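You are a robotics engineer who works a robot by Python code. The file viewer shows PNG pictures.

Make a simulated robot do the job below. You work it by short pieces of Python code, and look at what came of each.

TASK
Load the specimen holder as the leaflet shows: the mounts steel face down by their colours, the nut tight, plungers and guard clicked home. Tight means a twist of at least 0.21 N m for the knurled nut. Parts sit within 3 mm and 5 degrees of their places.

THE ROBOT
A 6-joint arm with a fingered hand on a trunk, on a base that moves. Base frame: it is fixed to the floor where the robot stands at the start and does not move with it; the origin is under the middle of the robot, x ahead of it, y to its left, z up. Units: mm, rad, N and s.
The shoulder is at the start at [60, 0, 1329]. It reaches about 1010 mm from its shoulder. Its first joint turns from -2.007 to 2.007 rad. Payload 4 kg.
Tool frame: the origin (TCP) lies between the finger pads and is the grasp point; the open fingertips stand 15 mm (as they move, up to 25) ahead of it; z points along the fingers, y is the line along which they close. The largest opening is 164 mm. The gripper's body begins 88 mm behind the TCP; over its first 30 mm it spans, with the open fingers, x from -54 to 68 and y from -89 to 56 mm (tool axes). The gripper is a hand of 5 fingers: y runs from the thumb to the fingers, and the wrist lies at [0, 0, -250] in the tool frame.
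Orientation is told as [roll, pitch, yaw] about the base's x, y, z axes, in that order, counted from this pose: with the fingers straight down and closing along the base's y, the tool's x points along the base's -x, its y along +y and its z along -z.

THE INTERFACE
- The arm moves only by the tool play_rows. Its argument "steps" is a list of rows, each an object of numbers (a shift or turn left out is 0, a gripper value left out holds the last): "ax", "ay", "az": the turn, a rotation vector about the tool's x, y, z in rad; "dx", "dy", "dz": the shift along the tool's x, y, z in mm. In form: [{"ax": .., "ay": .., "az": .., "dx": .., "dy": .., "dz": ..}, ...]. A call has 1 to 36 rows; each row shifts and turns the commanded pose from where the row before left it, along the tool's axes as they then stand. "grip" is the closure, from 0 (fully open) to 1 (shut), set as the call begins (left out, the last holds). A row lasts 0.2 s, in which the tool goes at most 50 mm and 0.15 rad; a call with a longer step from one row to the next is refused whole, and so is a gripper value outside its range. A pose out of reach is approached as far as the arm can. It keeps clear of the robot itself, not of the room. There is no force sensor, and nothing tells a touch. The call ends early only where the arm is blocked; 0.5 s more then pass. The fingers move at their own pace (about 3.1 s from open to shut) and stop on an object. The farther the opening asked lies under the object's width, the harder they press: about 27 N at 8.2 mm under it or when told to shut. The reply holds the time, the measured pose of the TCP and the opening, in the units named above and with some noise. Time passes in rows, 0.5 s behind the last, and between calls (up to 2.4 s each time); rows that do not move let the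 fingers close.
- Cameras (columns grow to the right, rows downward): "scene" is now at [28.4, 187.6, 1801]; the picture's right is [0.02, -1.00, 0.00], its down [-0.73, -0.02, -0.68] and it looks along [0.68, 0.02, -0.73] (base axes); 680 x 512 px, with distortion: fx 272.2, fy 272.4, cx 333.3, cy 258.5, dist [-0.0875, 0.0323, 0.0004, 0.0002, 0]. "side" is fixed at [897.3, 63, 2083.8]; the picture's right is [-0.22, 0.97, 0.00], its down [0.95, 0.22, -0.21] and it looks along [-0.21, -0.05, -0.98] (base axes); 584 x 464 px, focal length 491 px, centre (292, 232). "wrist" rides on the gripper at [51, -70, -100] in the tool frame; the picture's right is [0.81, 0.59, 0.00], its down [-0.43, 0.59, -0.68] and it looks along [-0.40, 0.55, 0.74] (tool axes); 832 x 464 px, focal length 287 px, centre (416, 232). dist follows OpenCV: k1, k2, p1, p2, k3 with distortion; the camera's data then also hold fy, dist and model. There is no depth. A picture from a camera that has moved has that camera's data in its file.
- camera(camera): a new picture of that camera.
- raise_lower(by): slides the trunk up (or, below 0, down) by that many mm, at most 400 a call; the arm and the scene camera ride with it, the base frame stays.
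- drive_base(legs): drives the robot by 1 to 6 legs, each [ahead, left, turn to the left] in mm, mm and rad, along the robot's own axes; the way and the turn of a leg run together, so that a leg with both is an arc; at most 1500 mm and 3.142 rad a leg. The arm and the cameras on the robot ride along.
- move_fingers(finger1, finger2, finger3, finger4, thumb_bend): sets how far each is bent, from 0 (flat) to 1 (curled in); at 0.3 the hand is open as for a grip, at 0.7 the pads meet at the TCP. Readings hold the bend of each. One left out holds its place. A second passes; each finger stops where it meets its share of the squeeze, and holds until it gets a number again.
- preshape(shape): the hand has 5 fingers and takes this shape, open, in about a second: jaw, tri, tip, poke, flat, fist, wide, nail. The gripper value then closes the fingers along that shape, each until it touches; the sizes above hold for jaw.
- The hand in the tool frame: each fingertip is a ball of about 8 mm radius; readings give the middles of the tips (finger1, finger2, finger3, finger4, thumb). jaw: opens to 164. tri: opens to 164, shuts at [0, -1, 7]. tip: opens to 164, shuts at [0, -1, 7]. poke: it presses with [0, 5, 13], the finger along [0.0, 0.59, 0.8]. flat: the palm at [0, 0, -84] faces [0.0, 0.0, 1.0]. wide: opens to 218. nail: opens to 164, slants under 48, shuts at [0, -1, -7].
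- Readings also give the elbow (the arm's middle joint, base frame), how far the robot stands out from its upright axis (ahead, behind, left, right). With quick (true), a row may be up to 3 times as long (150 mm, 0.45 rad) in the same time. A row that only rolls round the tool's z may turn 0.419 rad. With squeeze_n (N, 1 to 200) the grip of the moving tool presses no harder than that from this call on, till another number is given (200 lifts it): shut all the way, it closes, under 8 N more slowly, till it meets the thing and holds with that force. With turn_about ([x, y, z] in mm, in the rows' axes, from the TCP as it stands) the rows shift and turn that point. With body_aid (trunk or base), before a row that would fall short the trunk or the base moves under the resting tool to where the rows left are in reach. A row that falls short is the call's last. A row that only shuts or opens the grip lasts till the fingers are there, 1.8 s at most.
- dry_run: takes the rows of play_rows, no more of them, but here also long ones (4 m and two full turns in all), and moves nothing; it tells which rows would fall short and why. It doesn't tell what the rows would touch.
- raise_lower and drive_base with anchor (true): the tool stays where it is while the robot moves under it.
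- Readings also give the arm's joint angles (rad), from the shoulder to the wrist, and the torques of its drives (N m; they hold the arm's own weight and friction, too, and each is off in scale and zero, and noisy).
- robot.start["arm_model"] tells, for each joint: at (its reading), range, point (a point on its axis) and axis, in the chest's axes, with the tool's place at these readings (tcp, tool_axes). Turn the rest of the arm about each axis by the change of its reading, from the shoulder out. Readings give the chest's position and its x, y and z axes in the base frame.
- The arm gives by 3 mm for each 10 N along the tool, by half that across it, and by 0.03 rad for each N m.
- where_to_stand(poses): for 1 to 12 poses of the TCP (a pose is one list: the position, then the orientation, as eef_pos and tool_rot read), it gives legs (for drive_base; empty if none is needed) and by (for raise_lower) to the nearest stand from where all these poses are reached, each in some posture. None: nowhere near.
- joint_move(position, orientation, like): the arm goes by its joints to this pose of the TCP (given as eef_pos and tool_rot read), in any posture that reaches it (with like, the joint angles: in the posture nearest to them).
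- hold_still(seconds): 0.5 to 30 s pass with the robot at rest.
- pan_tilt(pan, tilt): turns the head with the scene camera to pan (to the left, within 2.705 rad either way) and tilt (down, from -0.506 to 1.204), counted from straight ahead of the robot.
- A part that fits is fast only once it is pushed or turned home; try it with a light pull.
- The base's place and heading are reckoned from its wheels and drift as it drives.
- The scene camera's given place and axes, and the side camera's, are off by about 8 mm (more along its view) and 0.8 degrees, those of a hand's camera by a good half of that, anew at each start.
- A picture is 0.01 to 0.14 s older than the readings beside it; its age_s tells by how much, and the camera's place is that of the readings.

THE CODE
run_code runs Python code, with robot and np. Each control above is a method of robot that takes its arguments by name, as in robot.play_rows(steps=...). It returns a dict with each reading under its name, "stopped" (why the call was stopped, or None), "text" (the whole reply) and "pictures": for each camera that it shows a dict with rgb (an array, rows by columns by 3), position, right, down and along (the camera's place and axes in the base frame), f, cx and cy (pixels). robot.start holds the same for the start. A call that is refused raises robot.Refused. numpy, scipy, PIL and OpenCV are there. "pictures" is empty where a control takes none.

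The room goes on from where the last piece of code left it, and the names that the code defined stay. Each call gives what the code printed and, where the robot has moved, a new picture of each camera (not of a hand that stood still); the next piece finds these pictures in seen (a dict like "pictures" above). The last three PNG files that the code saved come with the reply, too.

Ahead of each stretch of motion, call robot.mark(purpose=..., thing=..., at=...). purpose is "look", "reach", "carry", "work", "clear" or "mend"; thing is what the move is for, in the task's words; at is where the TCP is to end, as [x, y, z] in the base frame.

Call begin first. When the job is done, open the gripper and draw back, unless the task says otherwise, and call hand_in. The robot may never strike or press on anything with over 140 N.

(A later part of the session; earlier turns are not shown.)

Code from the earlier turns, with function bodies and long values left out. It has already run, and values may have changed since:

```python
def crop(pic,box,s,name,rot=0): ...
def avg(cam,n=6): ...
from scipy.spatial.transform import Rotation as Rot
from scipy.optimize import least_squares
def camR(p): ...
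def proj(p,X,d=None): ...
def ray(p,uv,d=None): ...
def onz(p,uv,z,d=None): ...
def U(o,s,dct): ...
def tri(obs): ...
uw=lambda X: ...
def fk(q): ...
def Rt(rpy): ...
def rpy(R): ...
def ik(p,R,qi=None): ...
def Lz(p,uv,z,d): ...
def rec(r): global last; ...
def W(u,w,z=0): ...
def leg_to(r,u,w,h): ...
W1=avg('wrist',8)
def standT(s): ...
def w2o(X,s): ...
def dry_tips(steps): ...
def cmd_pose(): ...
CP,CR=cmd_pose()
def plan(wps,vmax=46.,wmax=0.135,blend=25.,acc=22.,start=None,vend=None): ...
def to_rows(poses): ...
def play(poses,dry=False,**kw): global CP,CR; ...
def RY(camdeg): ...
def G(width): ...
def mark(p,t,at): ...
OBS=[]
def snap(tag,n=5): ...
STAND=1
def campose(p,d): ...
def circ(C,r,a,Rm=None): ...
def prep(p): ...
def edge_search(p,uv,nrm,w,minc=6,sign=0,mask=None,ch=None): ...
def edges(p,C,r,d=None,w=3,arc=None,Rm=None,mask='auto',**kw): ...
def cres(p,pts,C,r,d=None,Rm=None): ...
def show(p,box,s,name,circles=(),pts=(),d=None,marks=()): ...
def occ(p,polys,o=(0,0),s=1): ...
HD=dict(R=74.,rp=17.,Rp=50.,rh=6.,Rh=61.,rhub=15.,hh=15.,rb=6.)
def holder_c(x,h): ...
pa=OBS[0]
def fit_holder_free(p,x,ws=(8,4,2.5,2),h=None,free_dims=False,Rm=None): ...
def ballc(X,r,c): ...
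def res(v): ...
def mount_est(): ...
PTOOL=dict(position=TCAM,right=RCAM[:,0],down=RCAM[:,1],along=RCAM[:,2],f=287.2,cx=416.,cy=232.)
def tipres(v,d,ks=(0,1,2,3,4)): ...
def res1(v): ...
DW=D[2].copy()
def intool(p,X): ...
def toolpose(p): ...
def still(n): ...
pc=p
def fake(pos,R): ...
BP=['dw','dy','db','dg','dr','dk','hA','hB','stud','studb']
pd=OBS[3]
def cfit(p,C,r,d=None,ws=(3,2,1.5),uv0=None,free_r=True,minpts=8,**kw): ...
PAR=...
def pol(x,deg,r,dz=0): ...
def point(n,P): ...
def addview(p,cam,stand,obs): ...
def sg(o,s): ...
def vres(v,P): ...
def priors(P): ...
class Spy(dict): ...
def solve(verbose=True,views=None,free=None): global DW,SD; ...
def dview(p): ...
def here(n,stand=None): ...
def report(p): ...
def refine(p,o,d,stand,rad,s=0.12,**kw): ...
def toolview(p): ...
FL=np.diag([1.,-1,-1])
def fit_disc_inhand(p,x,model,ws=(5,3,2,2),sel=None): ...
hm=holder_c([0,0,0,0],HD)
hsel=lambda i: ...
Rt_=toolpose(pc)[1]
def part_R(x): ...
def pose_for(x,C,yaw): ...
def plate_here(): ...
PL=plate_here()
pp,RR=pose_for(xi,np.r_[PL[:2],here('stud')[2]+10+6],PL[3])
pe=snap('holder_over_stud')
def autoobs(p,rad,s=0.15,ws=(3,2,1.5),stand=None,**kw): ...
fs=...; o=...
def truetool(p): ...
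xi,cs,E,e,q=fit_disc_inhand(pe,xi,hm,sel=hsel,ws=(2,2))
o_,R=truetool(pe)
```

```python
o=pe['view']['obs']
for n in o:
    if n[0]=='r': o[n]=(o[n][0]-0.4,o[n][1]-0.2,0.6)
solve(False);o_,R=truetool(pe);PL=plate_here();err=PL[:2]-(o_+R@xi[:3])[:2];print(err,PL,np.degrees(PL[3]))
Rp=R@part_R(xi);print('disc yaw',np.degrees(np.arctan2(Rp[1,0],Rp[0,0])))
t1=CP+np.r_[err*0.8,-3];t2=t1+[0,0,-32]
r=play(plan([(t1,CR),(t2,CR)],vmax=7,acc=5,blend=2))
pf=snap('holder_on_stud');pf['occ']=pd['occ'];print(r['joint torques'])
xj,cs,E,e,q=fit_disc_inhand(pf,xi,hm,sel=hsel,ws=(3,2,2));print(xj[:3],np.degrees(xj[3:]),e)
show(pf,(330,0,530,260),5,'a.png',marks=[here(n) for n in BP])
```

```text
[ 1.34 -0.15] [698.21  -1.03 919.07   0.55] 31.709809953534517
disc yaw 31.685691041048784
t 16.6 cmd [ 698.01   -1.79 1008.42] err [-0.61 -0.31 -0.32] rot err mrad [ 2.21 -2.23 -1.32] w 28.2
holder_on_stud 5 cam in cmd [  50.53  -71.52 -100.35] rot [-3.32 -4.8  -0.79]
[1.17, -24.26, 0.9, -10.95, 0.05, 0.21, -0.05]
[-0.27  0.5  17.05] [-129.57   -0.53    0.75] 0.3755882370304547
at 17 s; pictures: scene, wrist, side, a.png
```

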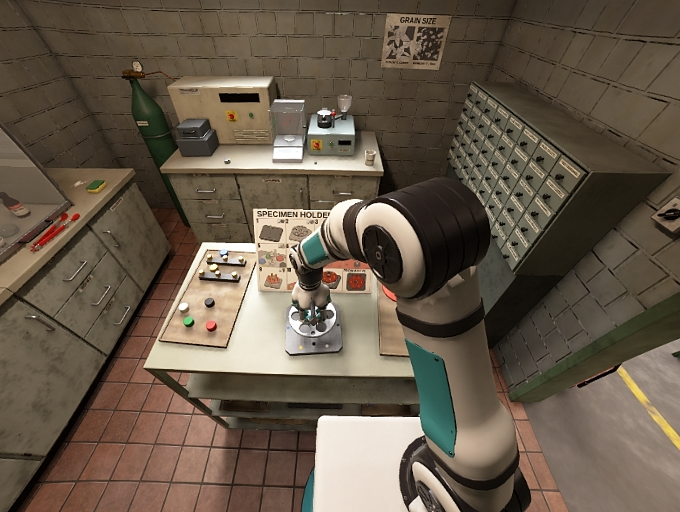

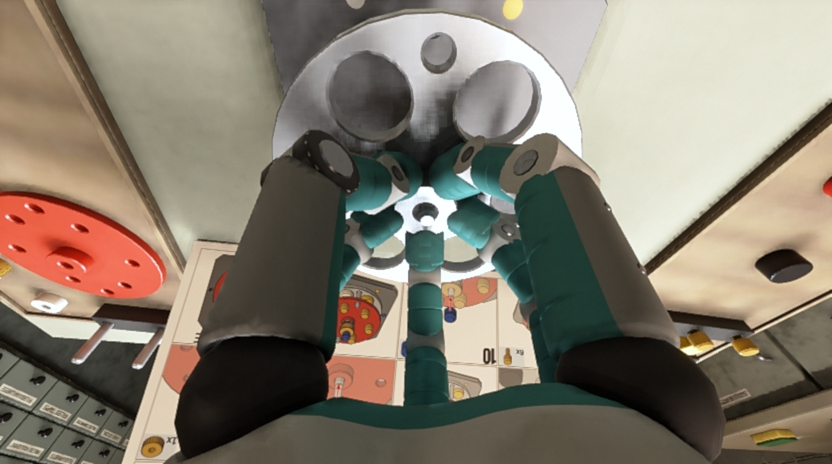

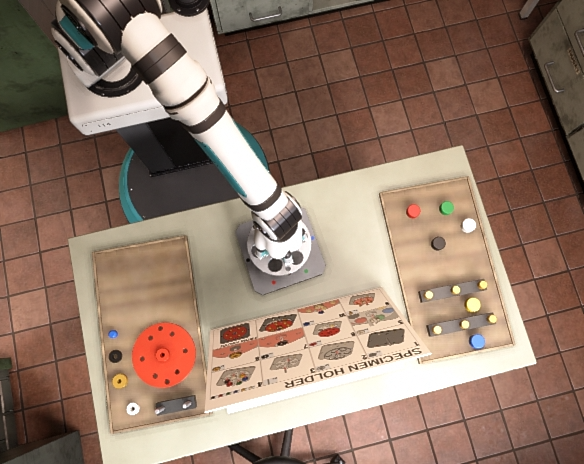

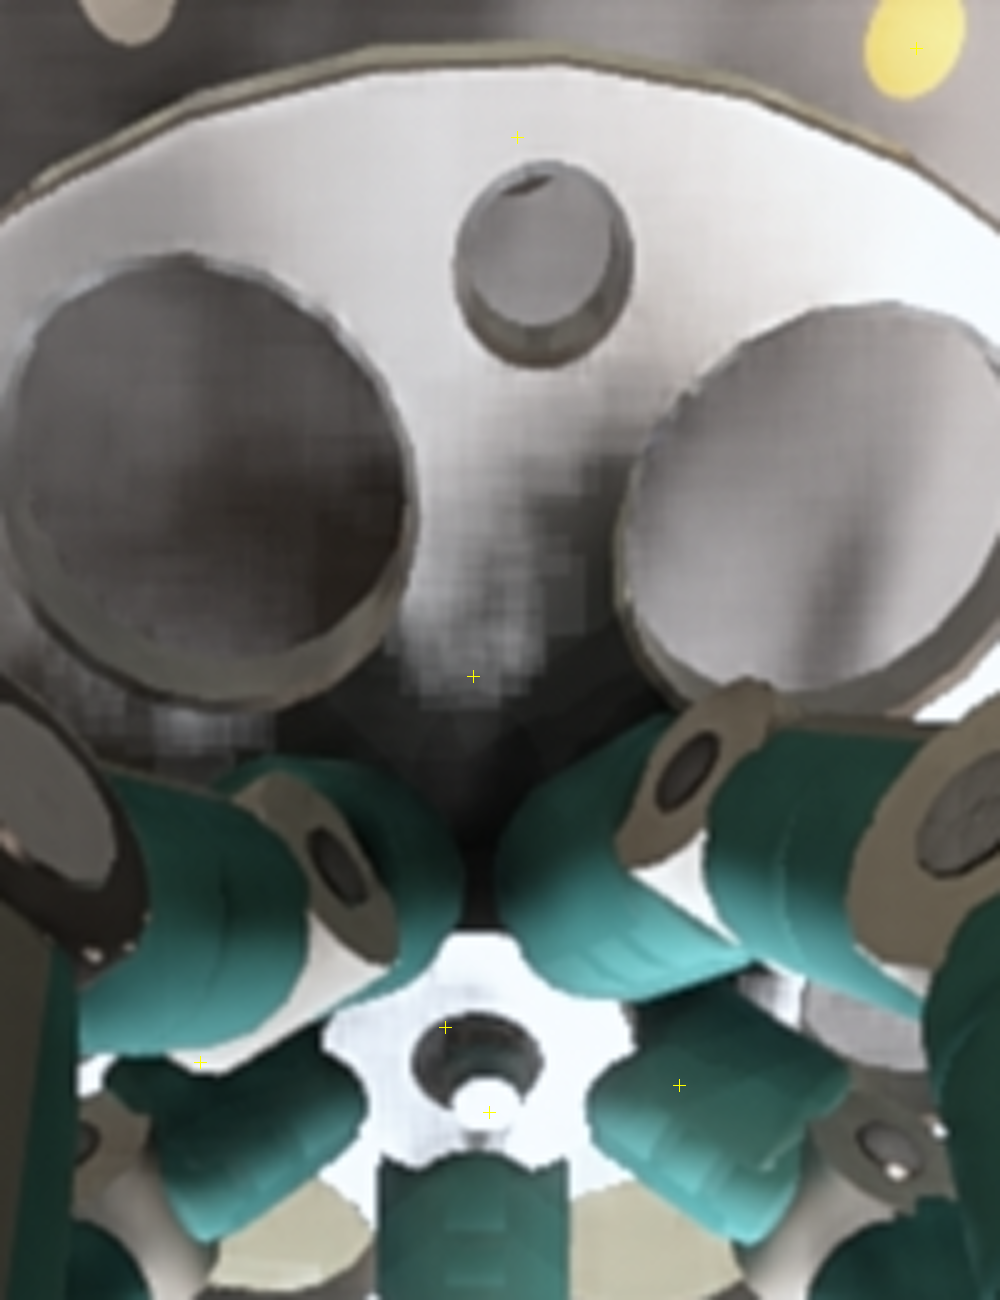

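```python
o,fs=autoobs(pf,{'dy':5.0,'dw':5.0},mask=None);o['stud']=(330+487/5,1105/5,0.3);print(o)
addview(pf,'DW',1,o);solve();report(pf)
o_,R=truetool(pf);PL=plate_here();err=PL[:2]-(o_+R@xj[:3])[:2];print(err,PL,o_-CP)
Rp=R@part_R(xj);print('disc yaw',np.degrees(np.arctan2(Rp[1,0],Rp[0,0])),np.degrees(PL[3]),Rp[:,2]*1000)
t1=CP+np.r_[err*0.8,-8];t2=np.r_[t1[:2],PL[2]+10+17+4]
r=play(plan([(t1,CR),(t2,CR)],vmax=14,acc=6,blend=4))
pg=snap('holder_low');pg['occ']=pd['occ'];print(r['joint torques'])
xk,cs,E,e,q=fit_disc_inhand(pg,xj,hm,sel=hsel,ws=(3,2,2));print(xk[:3],np.degrees(xk[3:]),e)
show(pg,(300,0,600,300),4,'a.png',marks=[here(n) for n in BP])
```

```text
{'dy': (np.float64(512.8866332080448), np.float64(7.947333206223249), 0.3), 'dw': (np.float64(355.1036161678578), np.float64(-3.3279749385558546), 0.75), 'stud': (427.4, 221.0, 0.3)}
rms 0.5676049749291683 it 7 DW [-3.78  1.33  1.15] [-6.9  -0.81  1.01] sd [0.5  2.79 2.83] cam [  45.75  -70.87 -101.11]
dims [82.08 60.97 49.99 91.34 14.14 11.88]
holder_on_stud {'dy': (-0.0, 0.0), 'dw': (0.1, -0.2), 'stud': (-0.0, 0.0)} (array([0.17, 0.38, 0.07]), array([-0.21, -0.06,  0.39]))
[0.1  0.82] [697.99  -1.31 919.21   0.55] [-0.6  -0.61 -0.15]
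disc yaw 31.485283816569343 31.752336206103127 [  5.76  -6.59 999.96]
t 18.2 cmd [698.09  -1.14 950.21] err [-0.79  0.44 -2.01] rot err mrad [ 0.65 -0.63  0.68] w 28.2
holder_low 6 cam in cmd [ 50.64 -70.54 -98.87] rot [ 1.24 -2.32  0.84]
[2.0, -24.63, 0.52, -11.14, -0.01, -0.3, -0.06]
[-0.49  0.32 17.35] [-129.82   -0.67    1.11] 0.4757686298980852
at 18 s; pictures: scene, wrist, side, a.png
```

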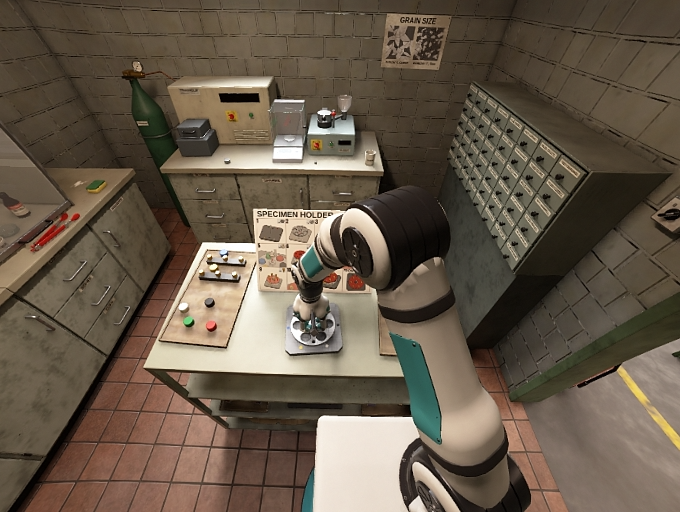

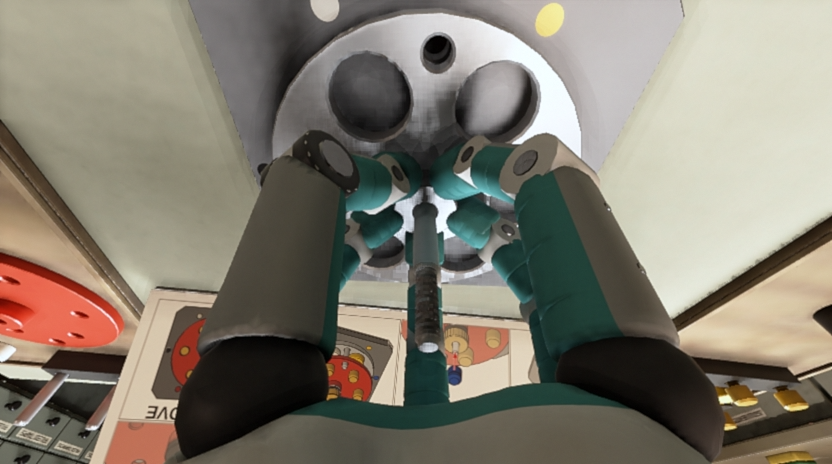

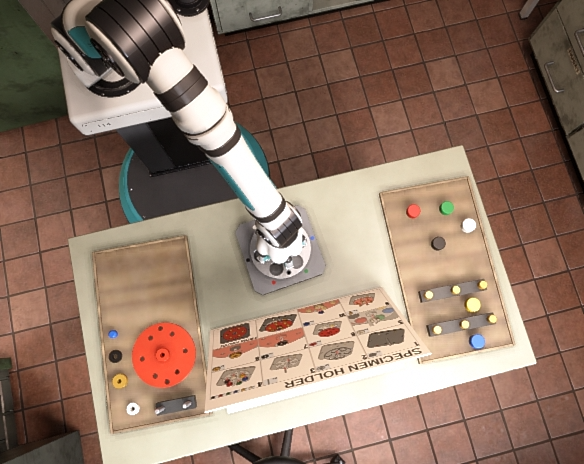

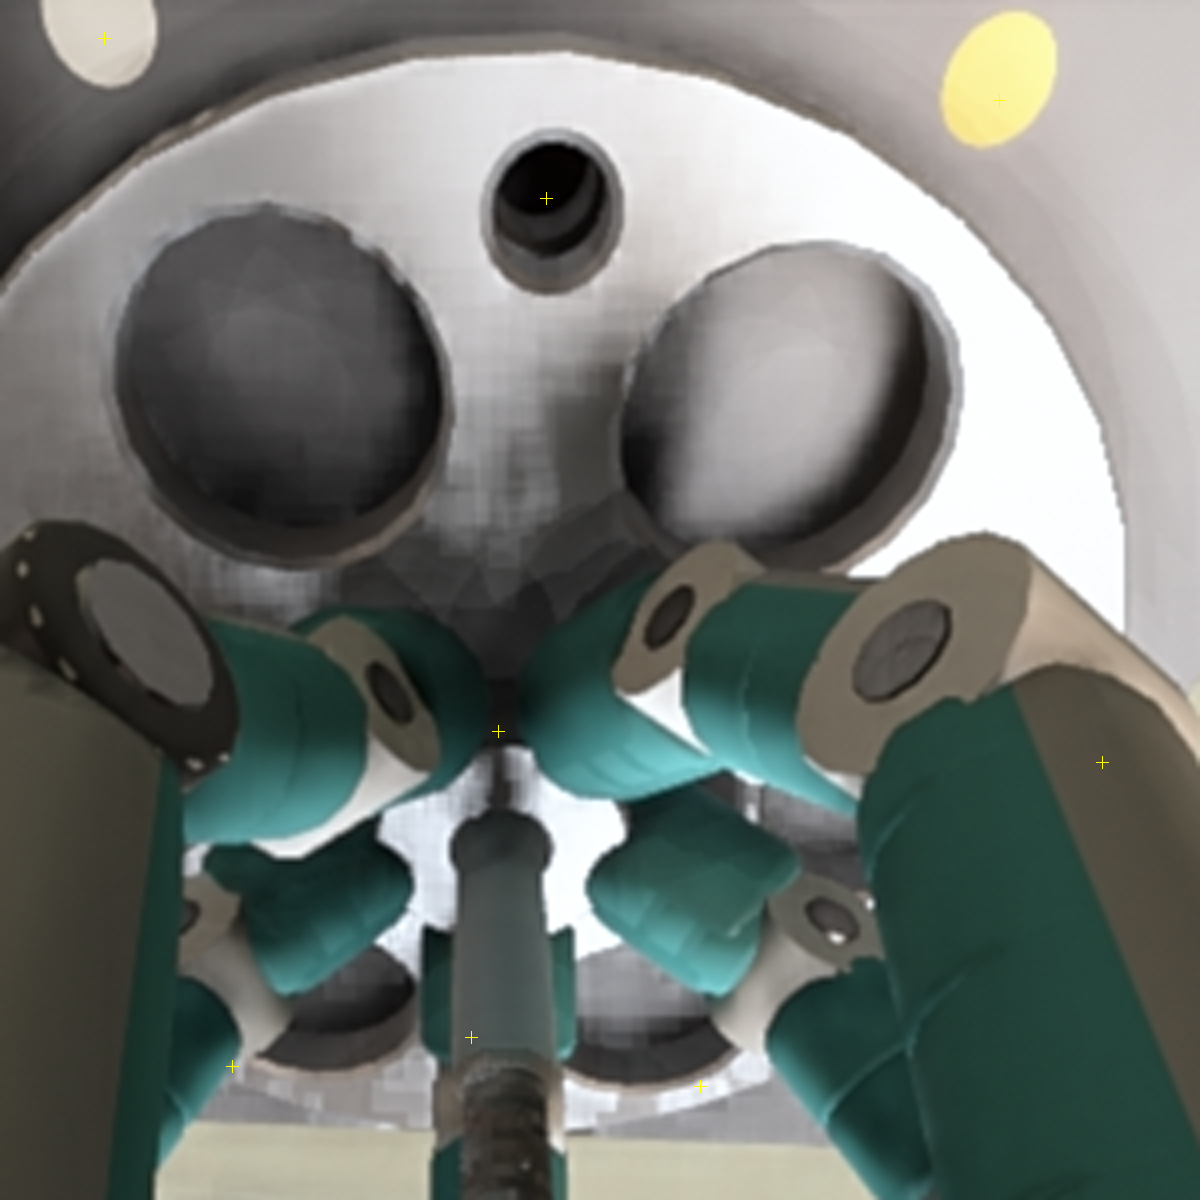

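```python
crop(pg,(380,270,480,380),8,'b.png')
o={}
for n,uv in dict(dy=(550,19.5),dw=(325,7)).items():
    f=cfit(pg,here(n),5.0,uv0=uv,mask=None,free_r=(n=='dy'));o[n]=(*f[2],0.15);print(f[1],f[4])
f=cfit(pg,here('stud'),3.0,uv0=(428,347),mask=None,sign=-1,ws=(2,1.5));o['stud']=(*f[2],0.3);print(f[1],f[4],o)
addview(pg,'DW',1,o);solve();report(pg)
o_,R=truetool(pg);PL=plate_here();print('true-cmd',o_-CP,'disc',o_+R@xk[:3],PL)
Rp=R@part_R(xk);print('disc yaw',np.degrees(np.arctan2(Rp[1,0],Rp[0,0])),np.degrees(PL[3]),Rp[:,2]*1000)
print('disc hole',o_+R@xk[:3]+Rp@[-HD['Rh'],0,0],here('hA'))
f=cfit(pg,o_+R@xk[:3]+Rp@[-HD['Rh'],0,0],6.4,d=dview(pg),mask=None,sign=1,ws=(1.5,1.2));print(f[0],f[1],f[4])
show(pg,(405,20,470,85),14,'a.png',[(f[0],f[1]),(here('hA'),5.5),(here('hA'),4.5)],[f[3]],d=dview(pg))
```

```text
5.032980952037403 0.12379020748692536
5.0 0.09486519440985727
2.9286964765671843 0.2452965554008654 {'dy': (np.float64(549.6864020027162), np.float64(20.389910821700425), 0.15), 'dw': (np.float64(324.8759741298966), np.float64(4.587454422785555), 0.15), 'stud': (np.float64(428.4947397270291), np.float64(347.81222947982013), 0.3)}
rms 0.5638180454440013 it 7 DW [-3.87  1.41  1.  ] [-6.65 -0.26  0.17] sd [0.49 2.78 2.83] cam [  45.69  -70.95 -101.27]
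dims [82.05 60.95 49.98 91.43 14.14 11.88]
holder_low {'dy': (0.0, 0.0), 'dw': (-0.0, 0.0), 'stud': (-0.0, -0.0)} (array([0.19, 0.99, 0.32]), array([-0.23,  0.24,  0.18]))
true-cmd [-0.21  0.26 -1.85] disc [698.44  -0.91 931.01] [697.63  -1.68 919.29   0.56]
disc yaw 31.160670653123574 31.810560812358798 [ 14.83  -7.51 999.86]
disc hole [646.28 -32.45 931.55] [645.84 -33.81 919.29]
[646.35 -32.75 931.55] 5.994086697901959 0.39862176751758255
at 18 s; pictures: b.png, a.png
```

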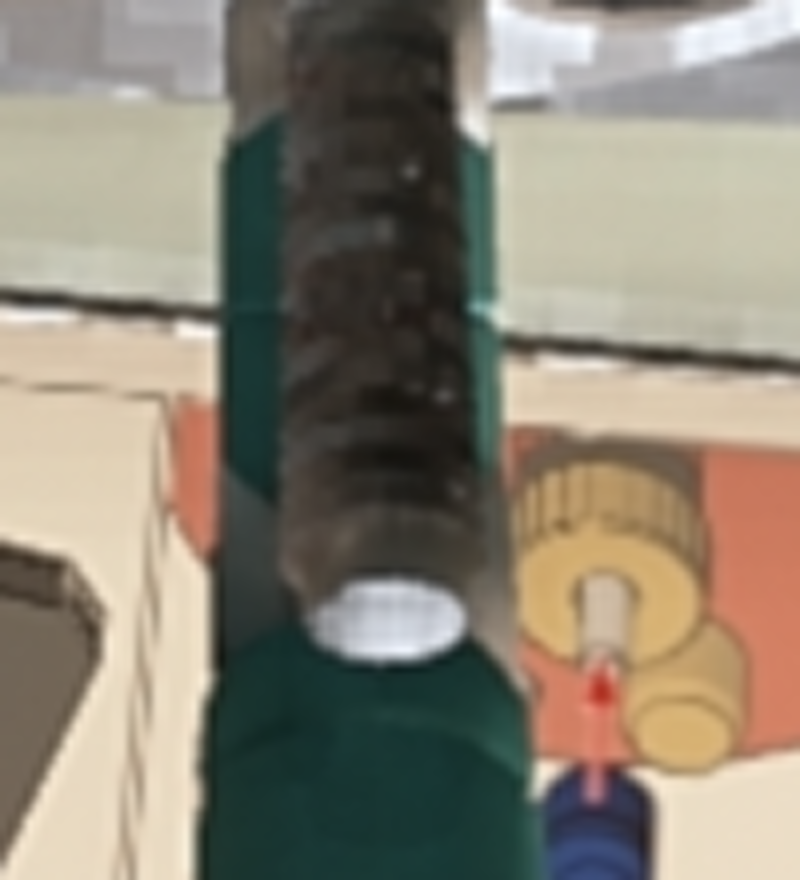

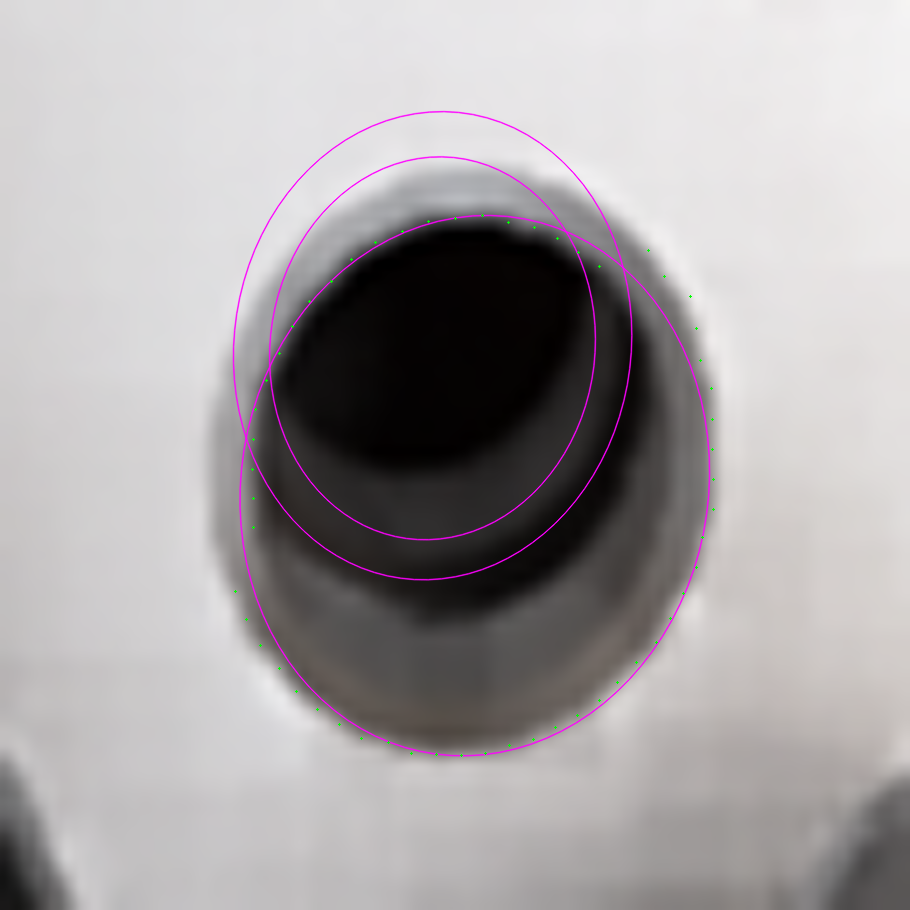

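```python
Rn=Rot.from_euler('z',np.radians(0.3)).as_matrix()@CR
t=CP+[-0.3,-0.3,-2.6]
r=play([((CP+t)/2,Rn),(t,Rn)]);print(r['joint torques'])
mark('clear','holder disc',np.r_[CP[:2],1040])
r=play(still(1),grip=G(46))
ph=snap('holder_released');print(r['fingertips'])
show(ph,(300,0,600,380),3,'a.png',marks=[here(n) for n in BP])
```

```text
t 18.8 cmd [697.79  -1.44 947.61] err [ 0.91  0.34 -1.21] rot err mrad [-0.93  0.95  2.44] w 28.2
[2.55, -25.19, 0.93, -9.34, -0.33, -0.1, 0.04]
t 20.4 cmd [697.79  -1.44 947.61] err [0.41 0.34 0.09] rot err mrad [-1.56 -0.94  2.43] w 45.3
holder_released 7 cam in cmd [  49.8   -70.42 -101.67] rot [ 1.3  -2.89 -2.33]
[[28.6, -9.9, 6.1], [18.0, 25.2, 7.0], [-17.9, 24.3, 5.7], [-29.4, -10.1, 5.9], [0.7, -30.8, 6.7]]
at 20 s; pictures: scene, wrist, side, a.png
```

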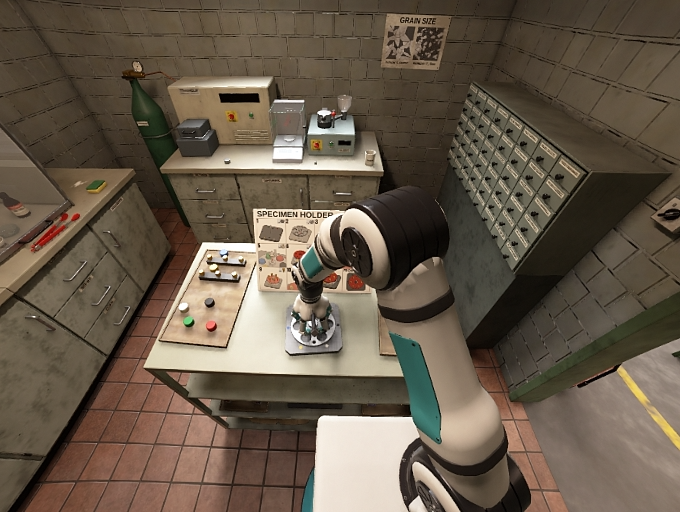

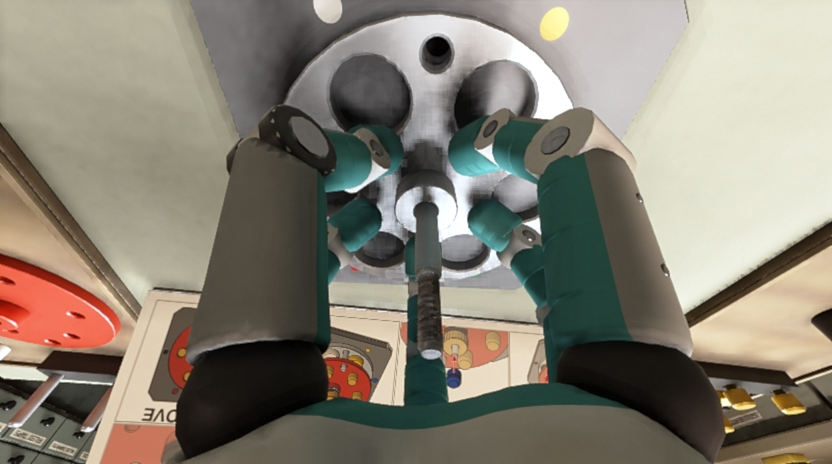

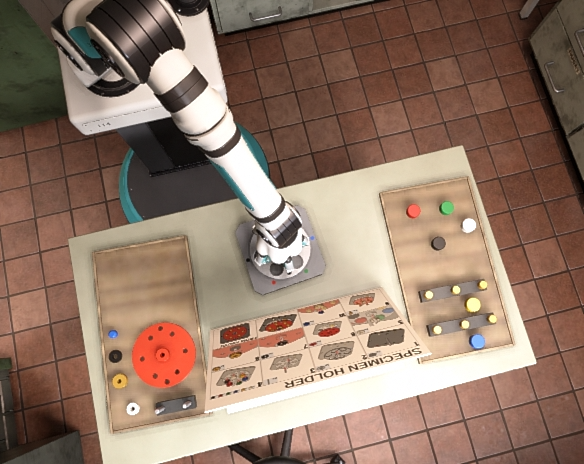

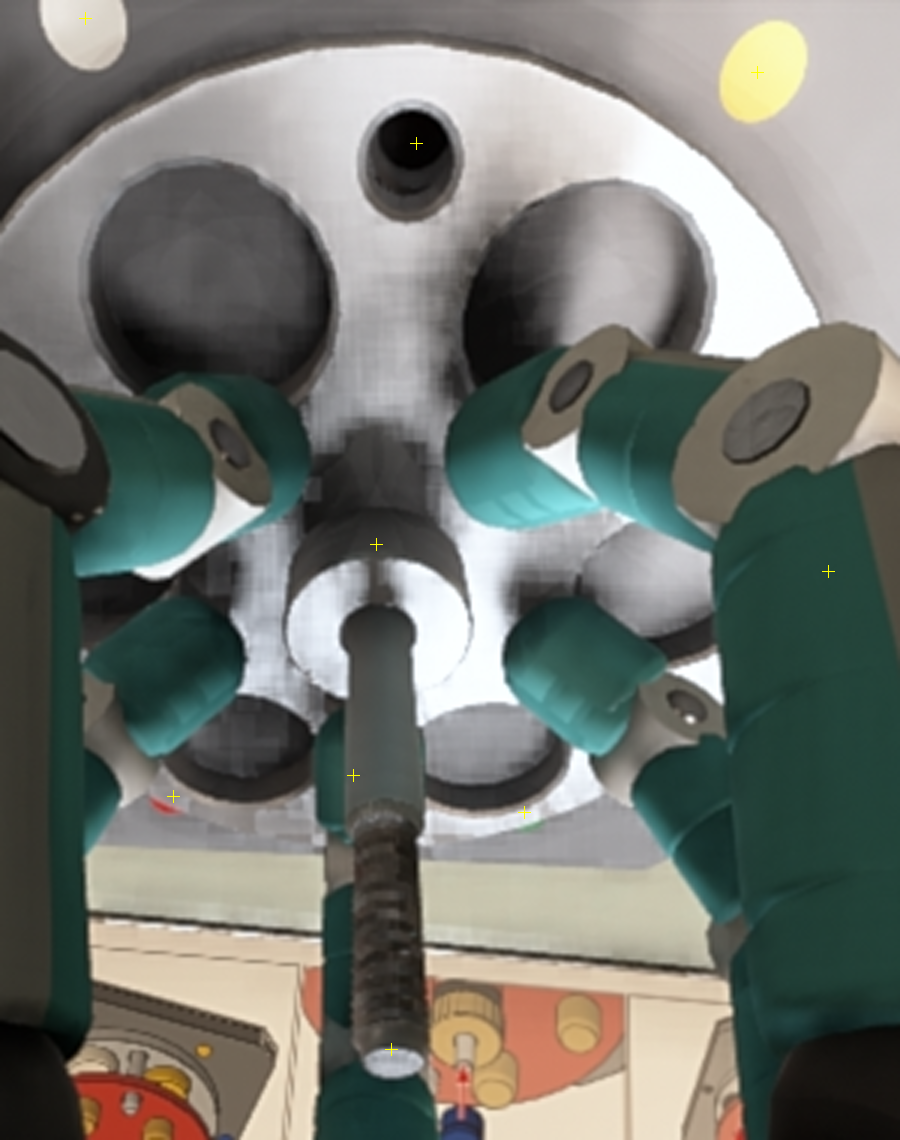

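```python
o={}
for n,uv in dict(dy=(554.5,24),dw=(328,7)).items():
    f=cfit(ph,here(n),5.0,uv0=uv,mask=None,free_r=(n=='dy'));o[n]=(*f[2],0.15)
f=cfit(ph,here('stud'),3.0,uv0=(431,353),mask=None,sign=-1,ws=(2,1.5));o['stud']=(*f[2],0.4)
addview(ph,'DW',1,o)
addview(pe,'DW',1,sg(U((0,150),5,dict(pin1=(506,911),pin2=(785,938),spc=(357,663),nut=(65,480))),0.6))
solve();report(ph);report(pe)
for n in ('pin1','pin2'): print(n,here(n),uw(here(n)))
pin=here('pin1')
def RYt(deg): return RY(deg)
tgt=np.r_[pin[:2],pin[2]+28]
ps=plan([(np.r_[CP[:2],1058],CR,18),(W(690,-610,1050),RY(190),120),(tgt+[0,0,12]+W(-25,0),RY(190),20),(tgt,RY(190))],acc=18)
print(np.array([uw(p[0]) for p in ps]));play(ps,dry=True)
```

```text
rms 0.6093192475291374 it 11 DW [-3.88  1.49  1.16] [-6.46 -0.22  0.14] sd [0.48 2.77 2.83] cam [  45.59  -70.83 -101.21]
dims [82.04 60.95 49.97 91.39 14.14 11.92]
holder_released {'dy': (-0.0, 0.0), 'dw': (0.0, -0.0), 'stud': (0.0, 0.0)} (array([-0.08, -0.82,  0.92]), array([-0.02, -0.77,  0.22]))
holder_over_stud {'dy': (0.0, -0.0), 'rp0': (-0.8, 0.5), 'rp2': (-0.1, 0.1), 'rp3': (0.2, 0.1), 'rp4': (0.1, 0.1), 'rp5': (-0.9, 0.1), 'rh1': (0.4, 0.5), 'rh2': (-1.1, 0.2), 'pin1': (0.3, -2.0), 'pin2': (-0.1, -1.6), 'spc': (-0.2, -0.4), 'nut': (0.2, -0.2)} (array([-0.19, -0.45, -0.89]), array([ 0.81, -0.47,  0.9 ]))
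pin1 [1109.22 -178.37  974.31] [ 908.91 -660.35  974.31]
pin2 [1086.44 -122.8   974.29] [ 913.7  -600.48  974.29]
[[ 621.84 -316.6   959.9 ]
 [ 621.84 -316.6   989.74]
 [ 621.84 -316.6  1034.59]
 [ 628.27 -344.3  1057.24]
 [ 638.42 -387.98 1056.05]
 [ 648.57 -431.65 1054.86]
 [ 658.71 -475.33 1053.67]
 [ 670.03 -518.69 1052.26]
 [ 688.04 -559.59 1049.54]
 [ 714.95 -595.02 1045.05]
 [ 750.6  -621.23 1038.77]
 [ 791.98 -636.48 1031.23]
 [ 834.73 -647.58 1023.36]
 [ 876.54 -658.09 1015.27]
 [ 901.   -660.35 1006.11]
 [ 908.91 -660.35 1002.31]]
16 every row is in reach
at 20 s; pictures: scene, wrist, side
```

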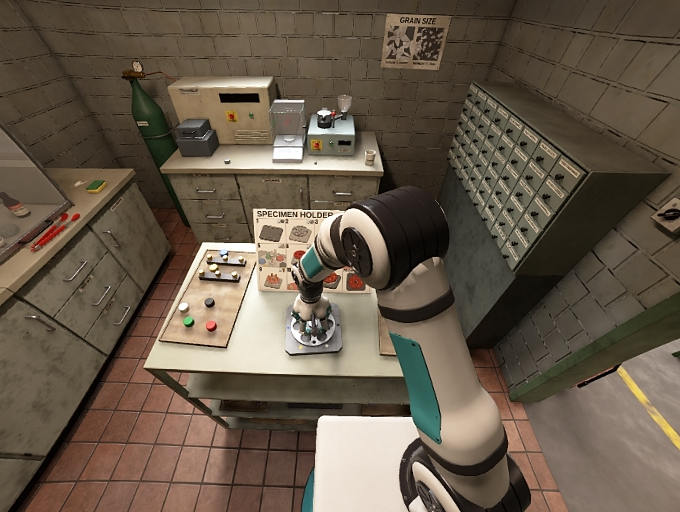

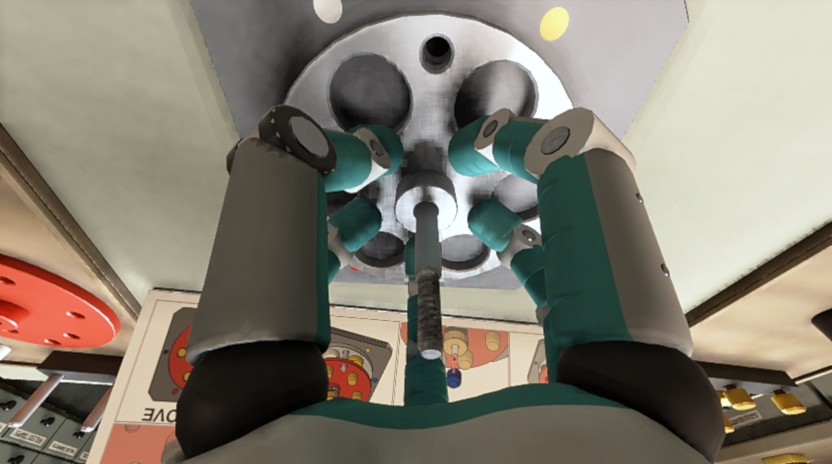

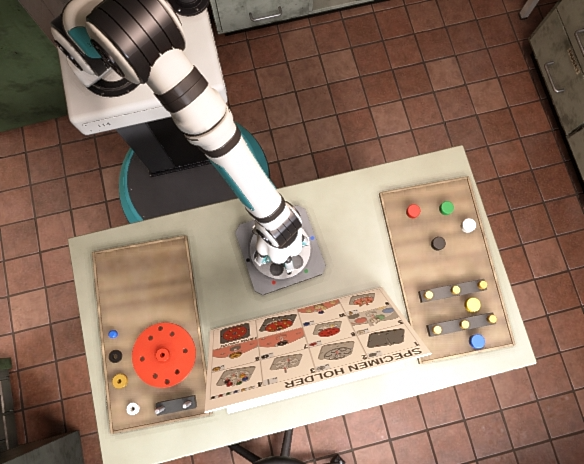

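```python
tgt=np.r_[pin[:2],pin[2]+26]
ps=plan([(np.r_[CP[:2],1068],CR,22),(W(690,-610,1055),RY(190),120),(tgt+[0,0,14]+W(-25,0),RY(190),20),(tgt,RY(190))],acc=18)
mark('reach','guide pin',pin)
r=play(ps,grip=G(34))
p8=snap('pin1_above');print(r['fingertips'],r['joint angles'])
show(p8,(300,0,600,300),4,'a.png',marks=[here(n) for n in ['pin1','pin2','rh2','rp0','rp5','rhub']])
```

```text
t 24.0 cmd [1109.22 -178.37 1000.31] err [-0.32 -2.13 -1.21] rot err mrad [-3.24  3.08  2.86] w 33.8
pin1_above 8 cam in cmd [  49.65  -72.07 -100.49] rot [ 2.96 -2.73 -5.77]
[[23.6, -8.2, 6.1], [15.3, 20.3, 5.1], [-14.4, 19.8, 6.2], [-23.4, -6.9, 6.2], [0.7, -25.0, 7.2]] [0.12, 1.096, 0.0, 0.909, -0.002, 1.138, -0.939]
at 24 s; pictures: scene, wrist, side, a.png
```

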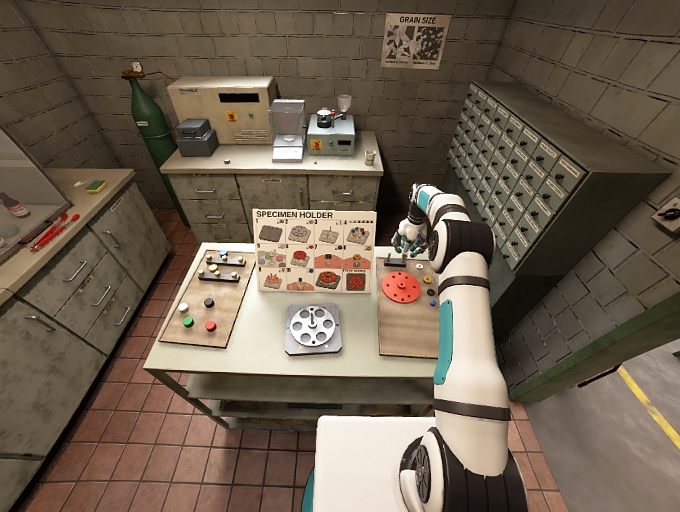

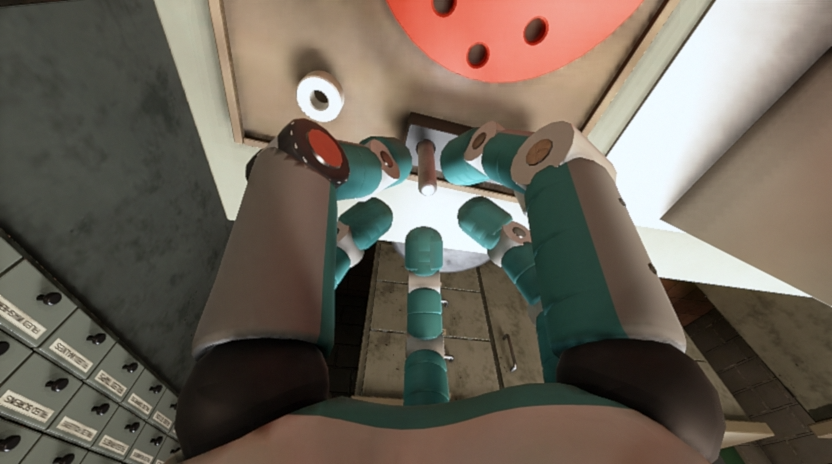

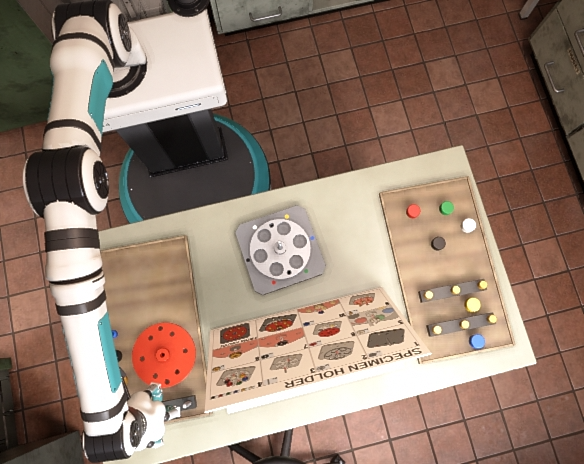

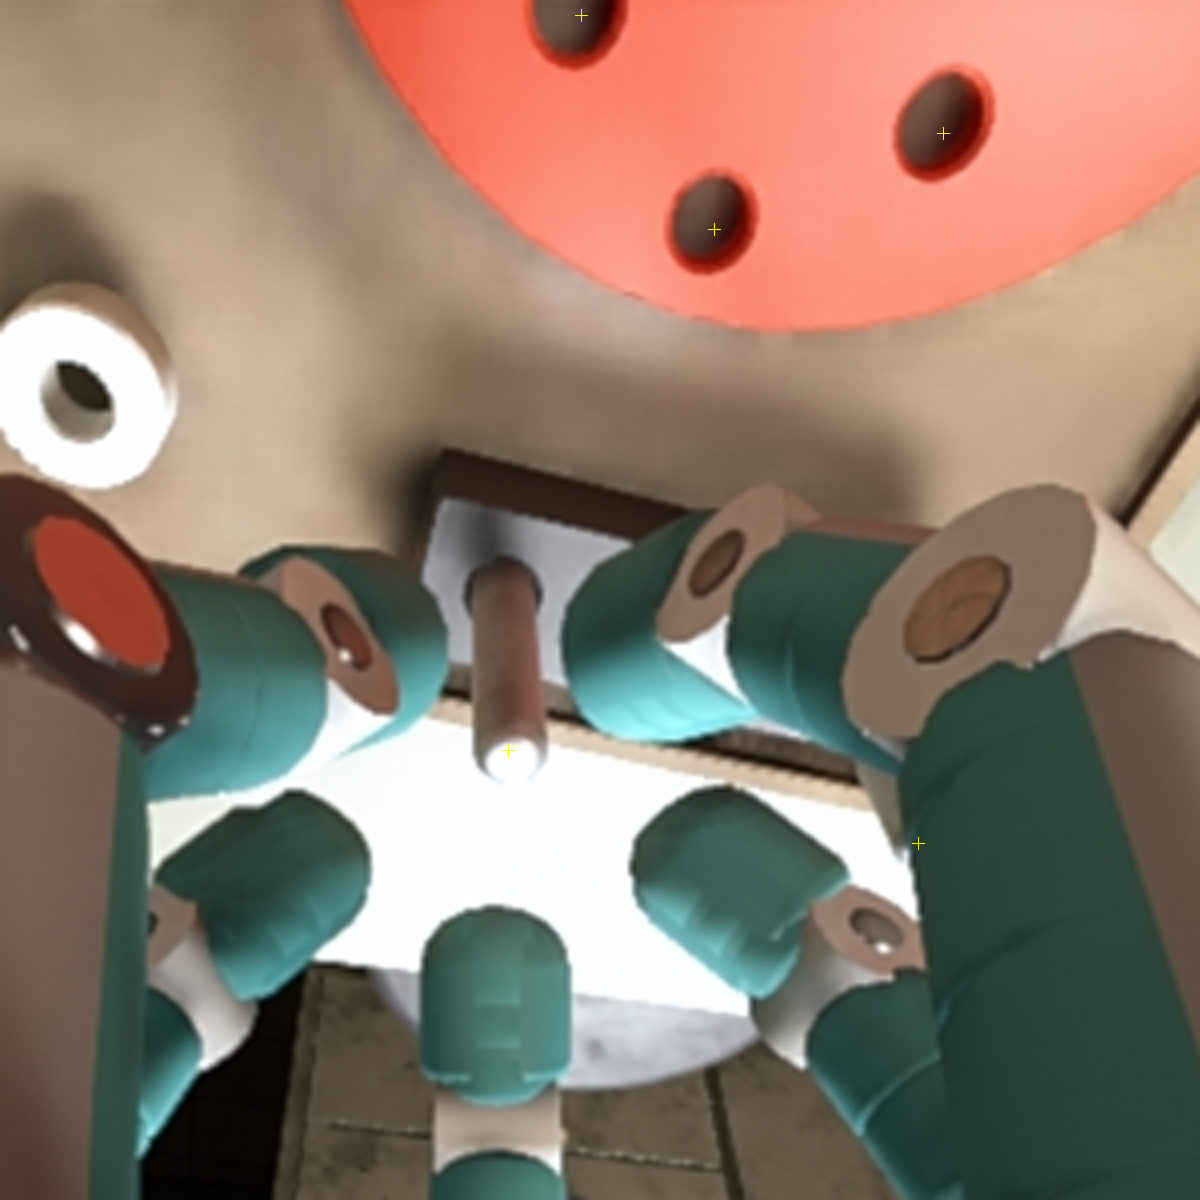

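```python
o={}
for n,uv in U((300,0),4,dict(rh2=(712,222),rp0=(944,122),rp5=(576,8))).items():
    f=cfit(p8,here(n),6.0,uv0=uv,mask=None,free_r=(n!='rp5'),ws=(1.5,1.2),ch=(0,1,0.5),sign=1);o[n]=(*f[2],0.25 if n!='rp5' else 0.6);print(n,f[1],f[4])
f=cfit(p8,here('spc'),6.0,uv0=(319.5,100.3),mask=None,sign=1);o['spc']=(*f[2],0.2);print(f[1])
o['pin1']=(300+511.5/4,759/4,0.3)
addview(p8,'DW',1,o)
for n in('pin1','pin2'):
    pe['view']['obs'][n]=(*pe['view']['obs'][n][:2],0.5)
    W1['view']['obs'][n]=(*W1['view']['obs'][n][:2],0.8)
solve();report(p8);report(pe)
o_,R=truetool(p8);print(o_-CP,here('pin1'),here('pin2'),here('spc'),'pin in tool',R.T@(here('pin1')-o_))
for z in (928,931): print(onz(p8,(300+503/4,594/4),z,dview(p8)))
def vcyl(C,r,z0,z1,n=2): return [(np.r_[C[:2],z],r) for z in np.linspace(z0,z1,n)]
show(p8,(390,100,470,210),10,'a.png',vcyl(here('pin1'),4,929,here('pin1')[2]-1,3)+[(here('pin1'),3)],d=dview(p8))
```

```text
rh2 6.295904564592157 0.1051828371472927
rp0 6.327037336983876 0.16324234814126018
rp5 6.0 0.22283066592045261
5.483472621397762
rms 0.5915255970622268 it 7 DW [-3.76  1.71  1.4 ] [-6.64 -0.94  0.94] sd [0.46 2.75 2.83] cam [  45.49  -70.5  -101.18]
dims [82.04 60.93 49.96 91.4  14.13 11.91]
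pin1_above {'rh2': (0.2, 0.0), 'rp0': (-0.2, 0.1), 'rp5': (0.3, -0.7), 'spc': (0.0, -0.1), 'pin1': (-0.0, 0.0)} (array([ 0.29, -0.25,  0.97]), array([-0.04, -0.93,  2.73]))
holder_over_stud {'dy': (0.1, -0.0), 'rp0': (-0.8, 0.4), 'rp2': (-0.2, 0.0), 'rp3': (0.1, 0.1), 'rp4': (0.1, 0.1), 'rp5': (-0.9, 0.1), 'rh1': (0.4, 0.5), 'rh2': (-1.1, 0.2), 'pin1': (0.1, -0.7), 'pin2': (-0.2, -0.2), 'spc': (0.2, -0.2), 'nut': (0.3, -0.2)} (array([-0.32, -0.31, -1.09]), array([ 0.6 , -0.25,  0.91]))
[-0.45 -1.53 -1.66] [1109.11 -177.78  976.15] [1086.71 -122.21  976.13] [1126.41 -244.18  922.23] pin in tool [ 0.29  2.2  22.49]
[1109.98 -176.98  928.  ]
[1108.85 -177.98  931.  ]
at 24 s; pictures: a.png
```

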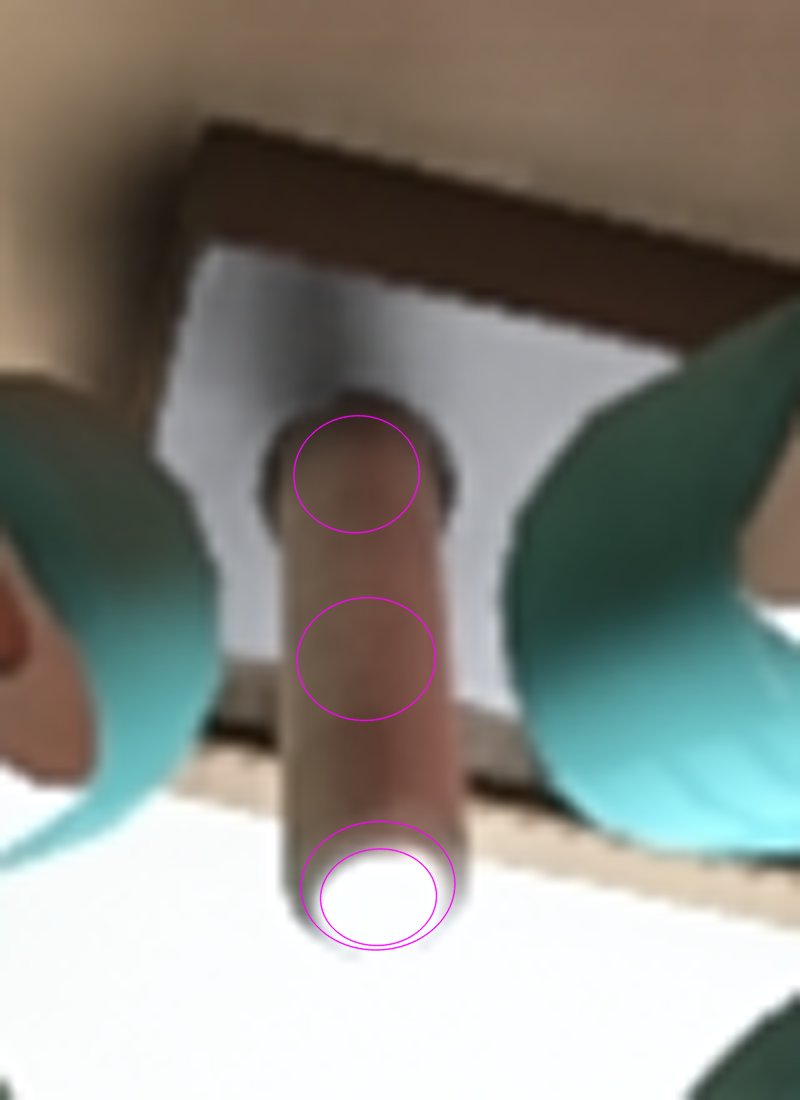

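```python
pin=here('pin1');tgt=np.r_[pin[:2],pin[2]-1]-(o_-CP)*0.7
r=play(plan([(tgt+[0,0,12],CR),(tgt,CR)],acc=10,blend=6),grip=G(26))
p9=snap('pin1_at')
show(p9,(300,0,600,300),4,'a.png',marks=[here(n) for n in ['pin1','pin2','rh2','rp0','rp5','spc']])
```

```text
t 25.1 cmd [1109.42 -176.71  976.31] err [-0.82 -0.89 -0.31] rot err mrad [-1.91  0.58  2.86] w 26.9
pin1_at 9 cam in cmd [  50.61  -71.7  -100.99] rot [ 2.12 -3.88 -4.19]
at 25 s; pictures: scene, wrist, side, a.png
```

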